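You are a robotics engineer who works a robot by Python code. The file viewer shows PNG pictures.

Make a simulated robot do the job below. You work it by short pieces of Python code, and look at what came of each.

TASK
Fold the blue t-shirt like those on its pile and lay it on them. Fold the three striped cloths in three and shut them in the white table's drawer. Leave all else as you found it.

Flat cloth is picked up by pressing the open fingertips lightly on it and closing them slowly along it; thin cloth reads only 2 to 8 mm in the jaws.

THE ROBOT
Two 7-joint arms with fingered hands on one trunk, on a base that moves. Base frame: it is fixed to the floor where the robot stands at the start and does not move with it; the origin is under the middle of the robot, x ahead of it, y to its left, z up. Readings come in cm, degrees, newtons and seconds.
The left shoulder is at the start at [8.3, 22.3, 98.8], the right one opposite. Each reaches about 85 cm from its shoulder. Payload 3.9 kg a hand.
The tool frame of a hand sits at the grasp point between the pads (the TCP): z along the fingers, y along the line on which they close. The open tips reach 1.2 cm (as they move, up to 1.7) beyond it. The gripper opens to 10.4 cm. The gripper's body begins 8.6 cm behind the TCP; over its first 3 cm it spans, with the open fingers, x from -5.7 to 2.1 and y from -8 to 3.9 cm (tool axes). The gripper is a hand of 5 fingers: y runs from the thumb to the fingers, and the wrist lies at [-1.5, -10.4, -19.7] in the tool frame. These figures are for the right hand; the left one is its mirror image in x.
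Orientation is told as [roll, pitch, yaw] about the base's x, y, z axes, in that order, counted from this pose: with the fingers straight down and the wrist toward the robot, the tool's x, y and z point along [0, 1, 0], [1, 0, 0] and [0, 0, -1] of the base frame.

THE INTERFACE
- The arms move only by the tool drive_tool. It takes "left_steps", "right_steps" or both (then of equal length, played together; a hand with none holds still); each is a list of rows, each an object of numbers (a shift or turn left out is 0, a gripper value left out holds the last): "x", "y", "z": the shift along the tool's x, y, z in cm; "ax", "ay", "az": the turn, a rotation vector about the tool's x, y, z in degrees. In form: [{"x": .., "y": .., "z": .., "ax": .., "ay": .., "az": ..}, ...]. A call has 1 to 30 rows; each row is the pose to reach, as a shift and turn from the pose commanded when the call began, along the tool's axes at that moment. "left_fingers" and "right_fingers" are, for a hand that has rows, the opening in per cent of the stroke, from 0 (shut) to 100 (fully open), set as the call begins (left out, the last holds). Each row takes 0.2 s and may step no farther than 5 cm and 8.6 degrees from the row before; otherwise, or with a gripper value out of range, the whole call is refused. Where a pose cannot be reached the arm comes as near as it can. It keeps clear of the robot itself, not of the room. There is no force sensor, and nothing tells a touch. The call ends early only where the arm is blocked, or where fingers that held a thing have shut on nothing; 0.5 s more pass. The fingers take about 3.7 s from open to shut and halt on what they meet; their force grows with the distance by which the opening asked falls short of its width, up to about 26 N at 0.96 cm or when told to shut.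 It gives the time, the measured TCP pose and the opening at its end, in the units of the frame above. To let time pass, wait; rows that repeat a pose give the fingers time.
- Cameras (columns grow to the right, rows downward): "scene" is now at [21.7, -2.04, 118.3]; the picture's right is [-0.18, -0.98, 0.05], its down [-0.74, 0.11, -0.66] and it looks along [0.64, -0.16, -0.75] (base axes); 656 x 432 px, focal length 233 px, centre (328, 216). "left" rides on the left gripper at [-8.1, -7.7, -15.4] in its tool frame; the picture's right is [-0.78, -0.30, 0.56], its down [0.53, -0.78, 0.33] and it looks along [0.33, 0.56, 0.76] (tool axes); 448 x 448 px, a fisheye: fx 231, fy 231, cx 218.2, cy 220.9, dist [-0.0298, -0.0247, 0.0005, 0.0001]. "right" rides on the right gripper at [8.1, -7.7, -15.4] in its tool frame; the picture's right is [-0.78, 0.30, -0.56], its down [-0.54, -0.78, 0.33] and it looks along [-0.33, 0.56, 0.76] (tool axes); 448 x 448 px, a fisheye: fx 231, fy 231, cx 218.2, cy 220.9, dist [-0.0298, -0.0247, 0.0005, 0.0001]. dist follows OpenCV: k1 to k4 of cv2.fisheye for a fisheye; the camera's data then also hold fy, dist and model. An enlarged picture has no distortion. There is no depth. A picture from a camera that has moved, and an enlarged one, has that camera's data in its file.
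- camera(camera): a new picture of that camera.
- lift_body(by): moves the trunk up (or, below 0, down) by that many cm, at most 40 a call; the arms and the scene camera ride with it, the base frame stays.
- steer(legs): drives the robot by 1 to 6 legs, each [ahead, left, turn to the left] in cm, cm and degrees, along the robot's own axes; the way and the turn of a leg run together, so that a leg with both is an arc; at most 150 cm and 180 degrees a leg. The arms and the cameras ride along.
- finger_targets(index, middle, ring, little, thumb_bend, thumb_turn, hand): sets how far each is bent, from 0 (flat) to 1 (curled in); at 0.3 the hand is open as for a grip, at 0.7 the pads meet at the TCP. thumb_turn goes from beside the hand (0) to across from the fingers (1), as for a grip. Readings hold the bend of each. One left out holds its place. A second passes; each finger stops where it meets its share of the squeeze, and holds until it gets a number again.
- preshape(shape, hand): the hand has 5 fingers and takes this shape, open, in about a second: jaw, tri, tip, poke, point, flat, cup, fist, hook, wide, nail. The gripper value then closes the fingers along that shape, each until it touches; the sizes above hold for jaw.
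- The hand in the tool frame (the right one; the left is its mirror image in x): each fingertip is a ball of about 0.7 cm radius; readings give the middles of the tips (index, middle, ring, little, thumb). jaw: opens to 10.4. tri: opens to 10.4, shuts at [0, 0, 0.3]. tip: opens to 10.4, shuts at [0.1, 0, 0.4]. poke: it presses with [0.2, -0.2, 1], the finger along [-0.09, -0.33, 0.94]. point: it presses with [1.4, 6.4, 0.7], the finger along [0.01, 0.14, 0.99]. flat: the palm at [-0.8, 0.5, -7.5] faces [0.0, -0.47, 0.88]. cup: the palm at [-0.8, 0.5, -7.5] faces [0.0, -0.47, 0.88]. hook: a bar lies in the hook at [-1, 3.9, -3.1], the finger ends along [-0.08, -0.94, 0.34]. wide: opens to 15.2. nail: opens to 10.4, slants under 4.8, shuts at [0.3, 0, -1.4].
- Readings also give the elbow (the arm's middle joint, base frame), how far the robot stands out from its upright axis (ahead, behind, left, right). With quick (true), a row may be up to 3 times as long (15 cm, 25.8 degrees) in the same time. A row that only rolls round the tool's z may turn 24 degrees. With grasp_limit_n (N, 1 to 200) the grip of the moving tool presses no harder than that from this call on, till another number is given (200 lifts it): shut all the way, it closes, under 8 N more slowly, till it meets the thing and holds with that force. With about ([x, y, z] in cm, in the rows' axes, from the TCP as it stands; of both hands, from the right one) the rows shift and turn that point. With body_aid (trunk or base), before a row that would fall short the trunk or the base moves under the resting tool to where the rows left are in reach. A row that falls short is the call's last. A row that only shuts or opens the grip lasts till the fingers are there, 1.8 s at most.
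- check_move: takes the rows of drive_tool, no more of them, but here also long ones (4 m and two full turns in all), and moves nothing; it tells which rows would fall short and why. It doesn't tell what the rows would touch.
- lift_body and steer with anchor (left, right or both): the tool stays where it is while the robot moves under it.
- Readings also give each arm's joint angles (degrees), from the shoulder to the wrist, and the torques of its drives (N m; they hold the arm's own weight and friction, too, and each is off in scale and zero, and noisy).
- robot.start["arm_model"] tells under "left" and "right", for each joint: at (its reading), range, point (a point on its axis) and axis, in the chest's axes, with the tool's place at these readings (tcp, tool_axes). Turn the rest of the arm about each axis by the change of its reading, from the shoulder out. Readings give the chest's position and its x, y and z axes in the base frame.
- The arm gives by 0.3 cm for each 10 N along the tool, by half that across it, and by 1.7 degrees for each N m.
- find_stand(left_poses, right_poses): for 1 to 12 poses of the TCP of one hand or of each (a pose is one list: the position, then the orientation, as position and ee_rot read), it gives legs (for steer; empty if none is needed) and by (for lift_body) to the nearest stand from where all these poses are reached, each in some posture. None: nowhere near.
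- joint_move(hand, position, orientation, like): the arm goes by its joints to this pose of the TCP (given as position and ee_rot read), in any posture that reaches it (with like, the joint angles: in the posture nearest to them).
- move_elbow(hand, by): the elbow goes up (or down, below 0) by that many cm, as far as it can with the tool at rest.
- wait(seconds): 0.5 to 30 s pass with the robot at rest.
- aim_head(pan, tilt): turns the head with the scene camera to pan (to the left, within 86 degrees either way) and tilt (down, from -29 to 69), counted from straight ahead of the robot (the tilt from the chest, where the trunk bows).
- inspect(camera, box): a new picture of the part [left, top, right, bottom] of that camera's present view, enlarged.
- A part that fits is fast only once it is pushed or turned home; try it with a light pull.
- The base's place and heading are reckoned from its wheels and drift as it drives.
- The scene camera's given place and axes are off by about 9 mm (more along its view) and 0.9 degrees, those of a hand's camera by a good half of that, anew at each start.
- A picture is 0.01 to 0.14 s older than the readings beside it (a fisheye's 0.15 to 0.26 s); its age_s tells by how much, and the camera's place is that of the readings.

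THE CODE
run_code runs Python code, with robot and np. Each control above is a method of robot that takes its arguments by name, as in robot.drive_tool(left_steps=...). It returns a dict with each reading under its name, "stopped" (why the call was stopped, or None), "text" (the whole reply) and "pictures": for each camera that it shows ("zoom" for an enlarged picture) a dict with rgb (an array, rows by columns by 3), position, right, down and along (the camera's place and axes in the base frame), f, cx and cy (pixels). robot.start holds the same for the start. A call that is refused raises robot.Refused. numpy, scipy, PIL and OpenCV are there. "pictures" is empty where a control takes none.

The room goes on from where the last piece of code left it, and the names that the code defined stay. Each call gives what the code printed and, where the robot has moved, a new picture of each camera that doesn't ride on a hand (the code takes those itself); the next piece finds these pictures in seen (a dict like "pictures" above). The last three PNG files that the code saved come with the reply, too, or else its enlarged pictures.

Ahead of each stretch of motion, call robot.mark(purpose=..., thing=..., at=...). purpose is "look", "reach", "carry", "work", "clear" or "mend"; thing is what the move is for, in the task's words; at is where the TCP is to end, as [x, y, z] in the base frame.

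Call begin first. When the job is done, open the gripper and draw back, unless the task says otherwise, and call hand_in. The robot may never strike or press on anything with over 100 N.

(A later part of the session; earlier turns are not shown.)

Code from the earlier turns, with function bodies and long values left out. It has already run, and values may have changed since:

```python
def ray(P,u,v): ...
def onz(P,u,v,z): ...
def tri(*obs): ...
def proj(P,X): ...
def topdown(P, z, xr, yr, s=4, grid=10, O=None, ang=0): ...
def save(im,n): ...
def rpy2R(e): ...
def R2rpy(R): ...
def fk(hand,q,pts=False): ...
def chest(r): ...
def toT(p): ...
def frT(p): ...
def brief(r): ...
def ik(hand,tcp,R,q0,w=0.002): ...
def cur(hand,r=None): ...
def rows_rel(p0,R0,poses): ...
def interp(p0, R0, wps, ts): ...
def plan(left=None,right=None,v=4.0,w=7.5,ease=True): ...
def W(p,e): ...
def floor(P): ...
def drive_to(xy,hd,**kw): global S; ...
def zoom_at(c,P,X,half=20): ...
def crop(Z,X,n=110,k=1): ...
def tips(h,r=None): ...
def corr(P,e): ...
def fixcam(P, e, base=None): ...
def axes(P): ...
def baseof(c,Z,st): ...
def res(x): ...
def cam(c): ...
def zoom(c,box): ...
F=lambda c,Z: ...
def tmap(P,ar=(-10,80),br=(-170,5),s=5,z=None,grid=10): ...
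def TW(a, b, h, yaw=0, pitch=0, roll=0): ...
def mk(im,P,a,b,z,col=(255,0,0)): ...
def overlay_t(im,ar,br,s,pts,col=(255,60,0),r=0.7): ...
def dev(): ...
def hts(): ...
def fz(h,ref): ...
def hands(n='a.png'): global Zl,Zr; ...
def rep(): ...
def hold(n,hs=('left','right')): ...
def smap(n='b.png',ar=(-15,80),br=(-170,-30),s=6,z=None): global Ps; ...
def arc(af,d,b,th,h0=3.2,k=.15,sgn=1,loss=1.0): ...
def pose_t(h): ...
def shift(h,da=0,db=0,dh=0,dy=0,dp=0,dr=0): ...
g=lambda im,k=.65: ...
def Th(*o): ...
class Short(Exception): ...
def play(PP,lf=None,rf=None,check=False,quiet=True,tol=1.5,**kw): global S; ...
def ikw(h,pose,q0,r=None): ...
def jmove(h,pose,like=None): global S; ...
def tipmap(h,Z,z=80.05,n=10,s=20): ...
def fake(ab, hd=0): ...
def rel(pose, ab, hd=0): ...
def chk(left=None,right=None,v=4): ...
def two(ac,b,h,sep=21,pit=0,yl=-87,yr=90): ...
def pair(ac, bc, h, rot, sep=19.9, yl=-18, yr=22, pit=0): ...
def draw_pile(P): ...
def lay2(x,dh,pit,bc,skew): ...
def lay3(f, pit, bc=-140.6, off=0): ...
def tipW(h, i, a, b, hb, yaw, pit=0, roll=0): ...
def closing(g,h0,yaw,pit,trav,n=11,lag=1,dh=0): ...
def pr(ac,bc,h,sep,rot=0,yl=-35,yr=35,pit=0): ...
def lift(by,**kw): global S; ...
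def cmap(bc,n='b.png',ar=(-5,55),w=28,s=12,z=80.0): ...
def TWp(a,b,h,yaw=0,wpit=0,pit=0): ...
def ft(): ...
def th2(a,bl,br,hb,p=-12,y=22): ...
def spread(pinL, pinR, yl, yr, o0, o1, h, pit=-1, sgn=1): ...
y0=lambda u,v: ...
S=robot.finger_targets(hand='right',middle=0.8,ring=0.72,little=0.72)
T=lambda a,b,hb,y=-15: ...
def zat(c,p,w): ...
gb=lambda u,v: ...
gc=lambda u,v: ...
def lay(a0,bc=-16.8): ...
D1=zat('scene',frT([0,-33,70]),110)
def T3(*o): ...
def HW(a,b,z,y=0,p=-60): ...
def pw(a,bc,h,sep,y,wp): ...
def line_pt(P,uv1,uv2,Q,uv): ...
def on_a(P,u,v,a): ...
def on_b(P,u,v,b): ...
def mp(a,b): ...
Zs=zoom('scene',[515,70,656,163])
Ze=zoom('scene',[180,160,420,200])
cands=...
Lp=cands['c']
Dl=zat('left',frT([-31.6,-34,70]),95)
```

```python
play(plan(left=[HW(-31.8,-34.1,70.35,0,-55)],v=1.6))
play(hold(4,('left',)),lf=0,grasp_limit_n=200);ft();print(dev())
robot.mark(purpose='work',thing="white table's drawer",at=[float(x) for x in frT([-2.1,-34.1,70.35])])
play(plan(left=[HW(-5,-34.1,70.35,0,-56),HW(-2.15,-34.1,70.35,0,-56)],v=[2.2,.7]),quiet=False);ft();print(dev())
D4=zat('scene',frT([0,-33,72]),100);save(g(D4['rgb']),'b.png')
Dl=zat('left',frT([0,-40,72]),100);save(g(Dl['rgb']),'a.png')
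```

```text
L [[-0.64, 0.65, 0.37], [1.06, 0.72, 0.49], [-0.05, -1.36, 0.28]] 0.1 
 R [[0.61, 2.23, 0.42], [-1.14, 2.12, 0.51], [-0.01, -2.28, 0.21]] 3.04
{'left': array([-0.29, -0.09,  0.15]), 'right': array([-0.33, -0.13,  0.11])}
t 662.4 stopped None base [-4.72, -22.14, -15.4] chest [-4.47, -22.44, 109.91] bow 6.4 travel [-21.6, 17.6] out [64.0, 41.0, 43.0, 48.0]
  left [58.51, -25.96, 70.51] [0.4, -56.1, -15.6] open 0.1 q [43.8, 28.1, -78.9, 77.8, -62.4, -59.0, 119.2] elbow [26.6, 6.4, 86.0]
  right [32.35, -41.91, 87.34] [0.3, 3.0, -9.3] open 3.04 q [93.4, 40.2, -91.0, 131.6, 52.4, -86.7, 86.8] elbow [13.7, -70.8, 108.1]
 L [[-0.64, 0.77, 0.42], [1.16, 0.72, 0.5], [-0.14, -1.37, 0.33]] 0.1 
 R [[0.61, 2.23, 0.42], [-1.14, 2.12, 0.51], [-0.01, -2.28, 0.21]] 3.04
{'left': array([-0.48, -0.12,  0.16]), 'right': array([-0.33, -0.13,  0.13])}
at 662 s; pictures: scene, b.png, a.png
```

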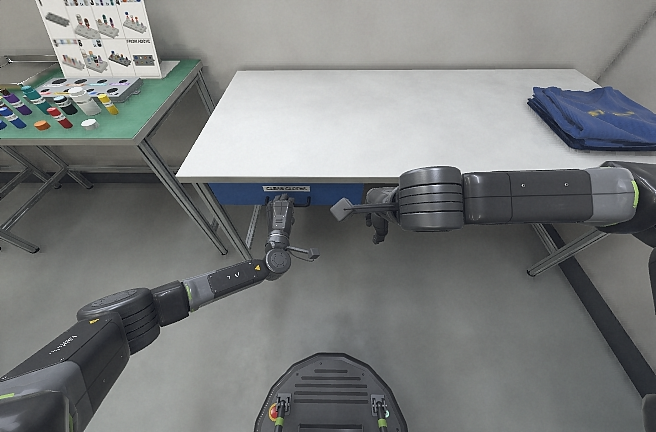

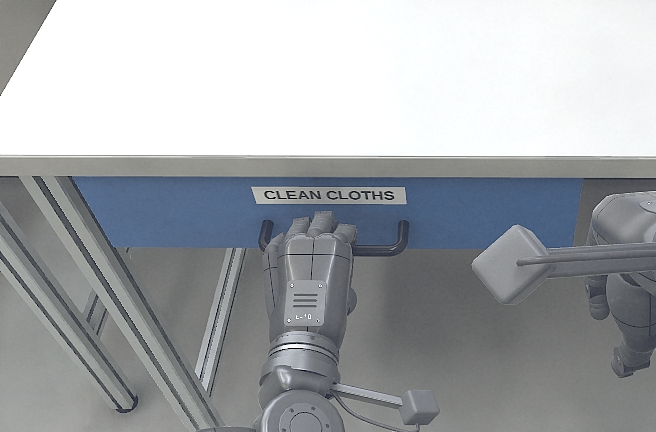

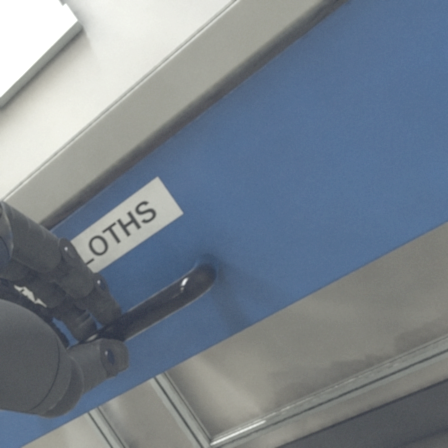

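```python
def edge_v(P,u,v0,w=6):
    c=P['rgb'][v0-w:v0+w+1,u-8:u+9].astype(float).mean(1);d=np.abs(np.diff(c,axis=0)).sum(1);i=d.argmax()
    lo,hi=max(0,i-1),min(len(d),i+2);return v0-w+.5+(np.arange(lo,hi)*d[lo:hi]).sum()/d[lo:hi].sum()
for nm,P,us,ve,vb in (('before',D1,(160,450),149,233),('now',D4,(170,440),156,248)):
    for u in us:
        e=toT(onz(P,u,edge_v(P,u,ve),80.0));f=toT(onz(P,u,edge_v(P,u,vb),65.65));print(nm,e[:2].round(2),f[:2].round(2),round(f[0]-e[0],2))
```

```text
before [  0.74 -14.52] [  1.51 -13.95] 0.77
before [  0.52 -43.49] [  1.37 -47.91] 0.85
now [  0.69 -19.25] [  1.64 -14.4 ] 0.95
now [  0.49 -44.16] [  1.41 -43.59] 0.91
at 662 s; pictures: none, as the robot has not moved
```

```python
robot.mark(purpose='clear',thing="white table's drawer",at=[float(x) for x in frT([-20,-32,78])])
play(plan(left=[HW(-2.5,-34.1,70.35,0,-56)]*1,v=1),lf=45)
play(plan(left=[HW(-3,-34.1,70.6,0,-56),HW(-8,-34.1,74,0,-56),HW(-20,-33,77,0,-52)],v=[.25,2.2,3.5]),lf=60,quiet=False) if S['left_opening']>2 else print('still closed',S['left_opening'])
ft()
D4=zat('scene',frT([0,-33,72]),100);save(g(D4['rgb']),'b.png')
```

```text
still closed 0.46
 L [[-0.55, 0.88, 0.4], [1.08, 0.91, 0.46], [-0.11, -1.75, 0.36]] 0.46 
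 R [[0.61, 2.23, 0.42], [-1.14, 2.12, 0.51], [-0.01, -2.28, 0.21]] 3.04
at 663 s; pictures: scene, b.png
```

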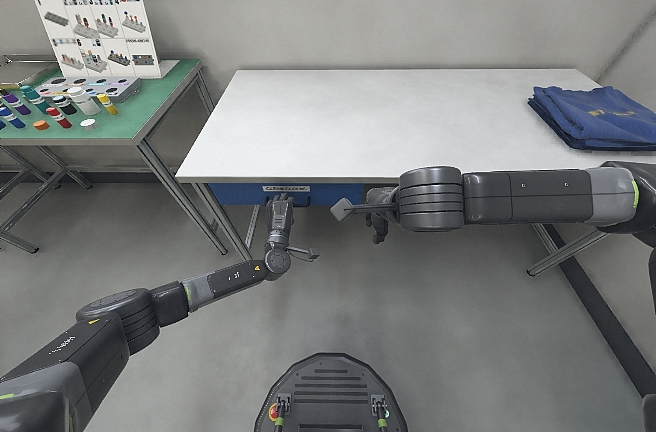

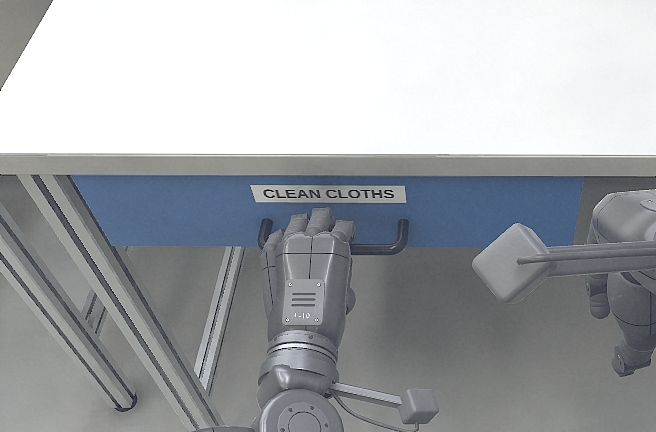

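```python
play(plan(left=[HW(-3,-34.1,70.6,0,-56),HW(-8,-34.1,74,0,-56),HW(-20,-33,77,0,-52)],v=[.25,2.2,3.5]),lf=45,quiet=False);ft()
D4=zat('scene',frT([0,-33,72]),100);save(g(D4['rgb']),'b.png')
Zs=zoom('scene',[505,70,656,169]);save(Zs['rgb'],'a.png')
for u in (170,440):
    e=toT(onz(D4,u,edge_v(D4,u,155),80.0));f=toT(onz(D4,u,edge_v(D4,u,247),65.65));print(round(f[0]-e[0],2))
```

```text
t 666.1 stopped None base [-4.71, -22.14, -15.4] chest [-4.41, -22.4, 109.96] bow 6.4 travel [-21.6, 17.6] out [48.0, 41.0, 51.0, 48.0]
  left [41.86, -20.15, 77.1] [-0.1, -52.0, -15.1] open 4.65 q [31.8, 45.9, -81.8, 121.4, -59.6, -77.6, 99.7] elbow [21.4, 16.6, 87.8]
  right [32.41, -41.9, 87.32] [0.3, 3.0, -9.3] open 3.04 q [93.3, 40.2, -91.0, 131.6, 52.3, -86.6, 86.8] elbow [13.6, -70.81, 108.1]
 L [[-0.59, 3.06, 0.46], [1.1, 3.01, 0.35], [0.0, -3.22, 0.27]] 4.65 
 R [[0.61, 2.23, 0.42], [-1.14, 2.12, 0.51], [-0.01, -2.28, 0.21]] 3.04
0.85
0.92
at 666 s; pictures: scene, b.png, a.png
```

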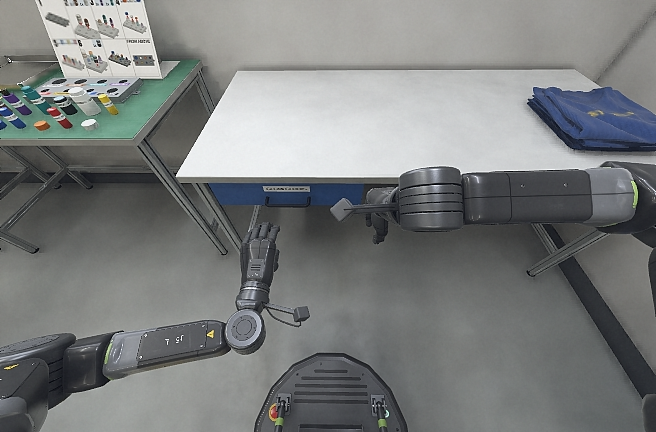

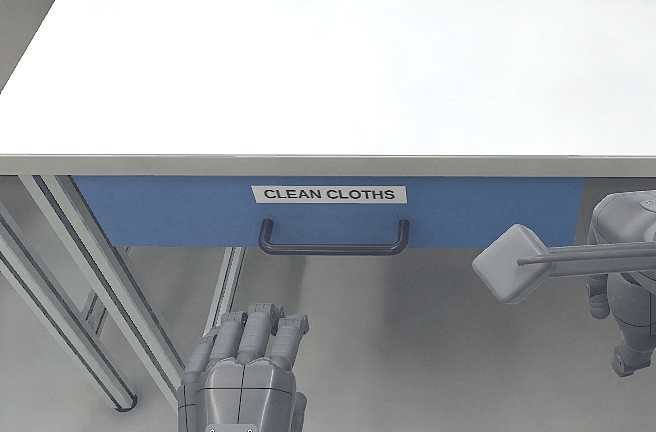

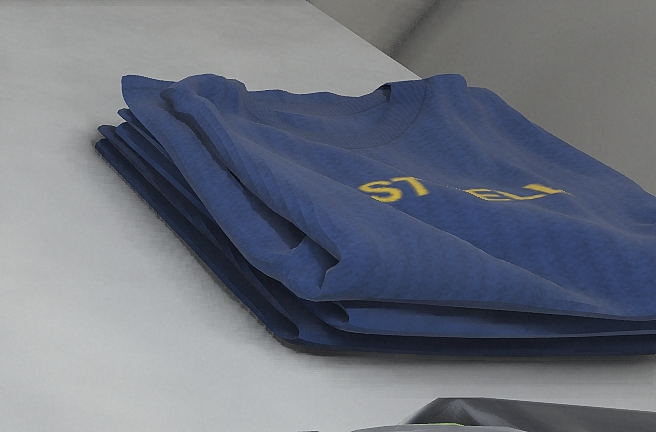

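Request:
hand_in()

```text
Handed in.
```

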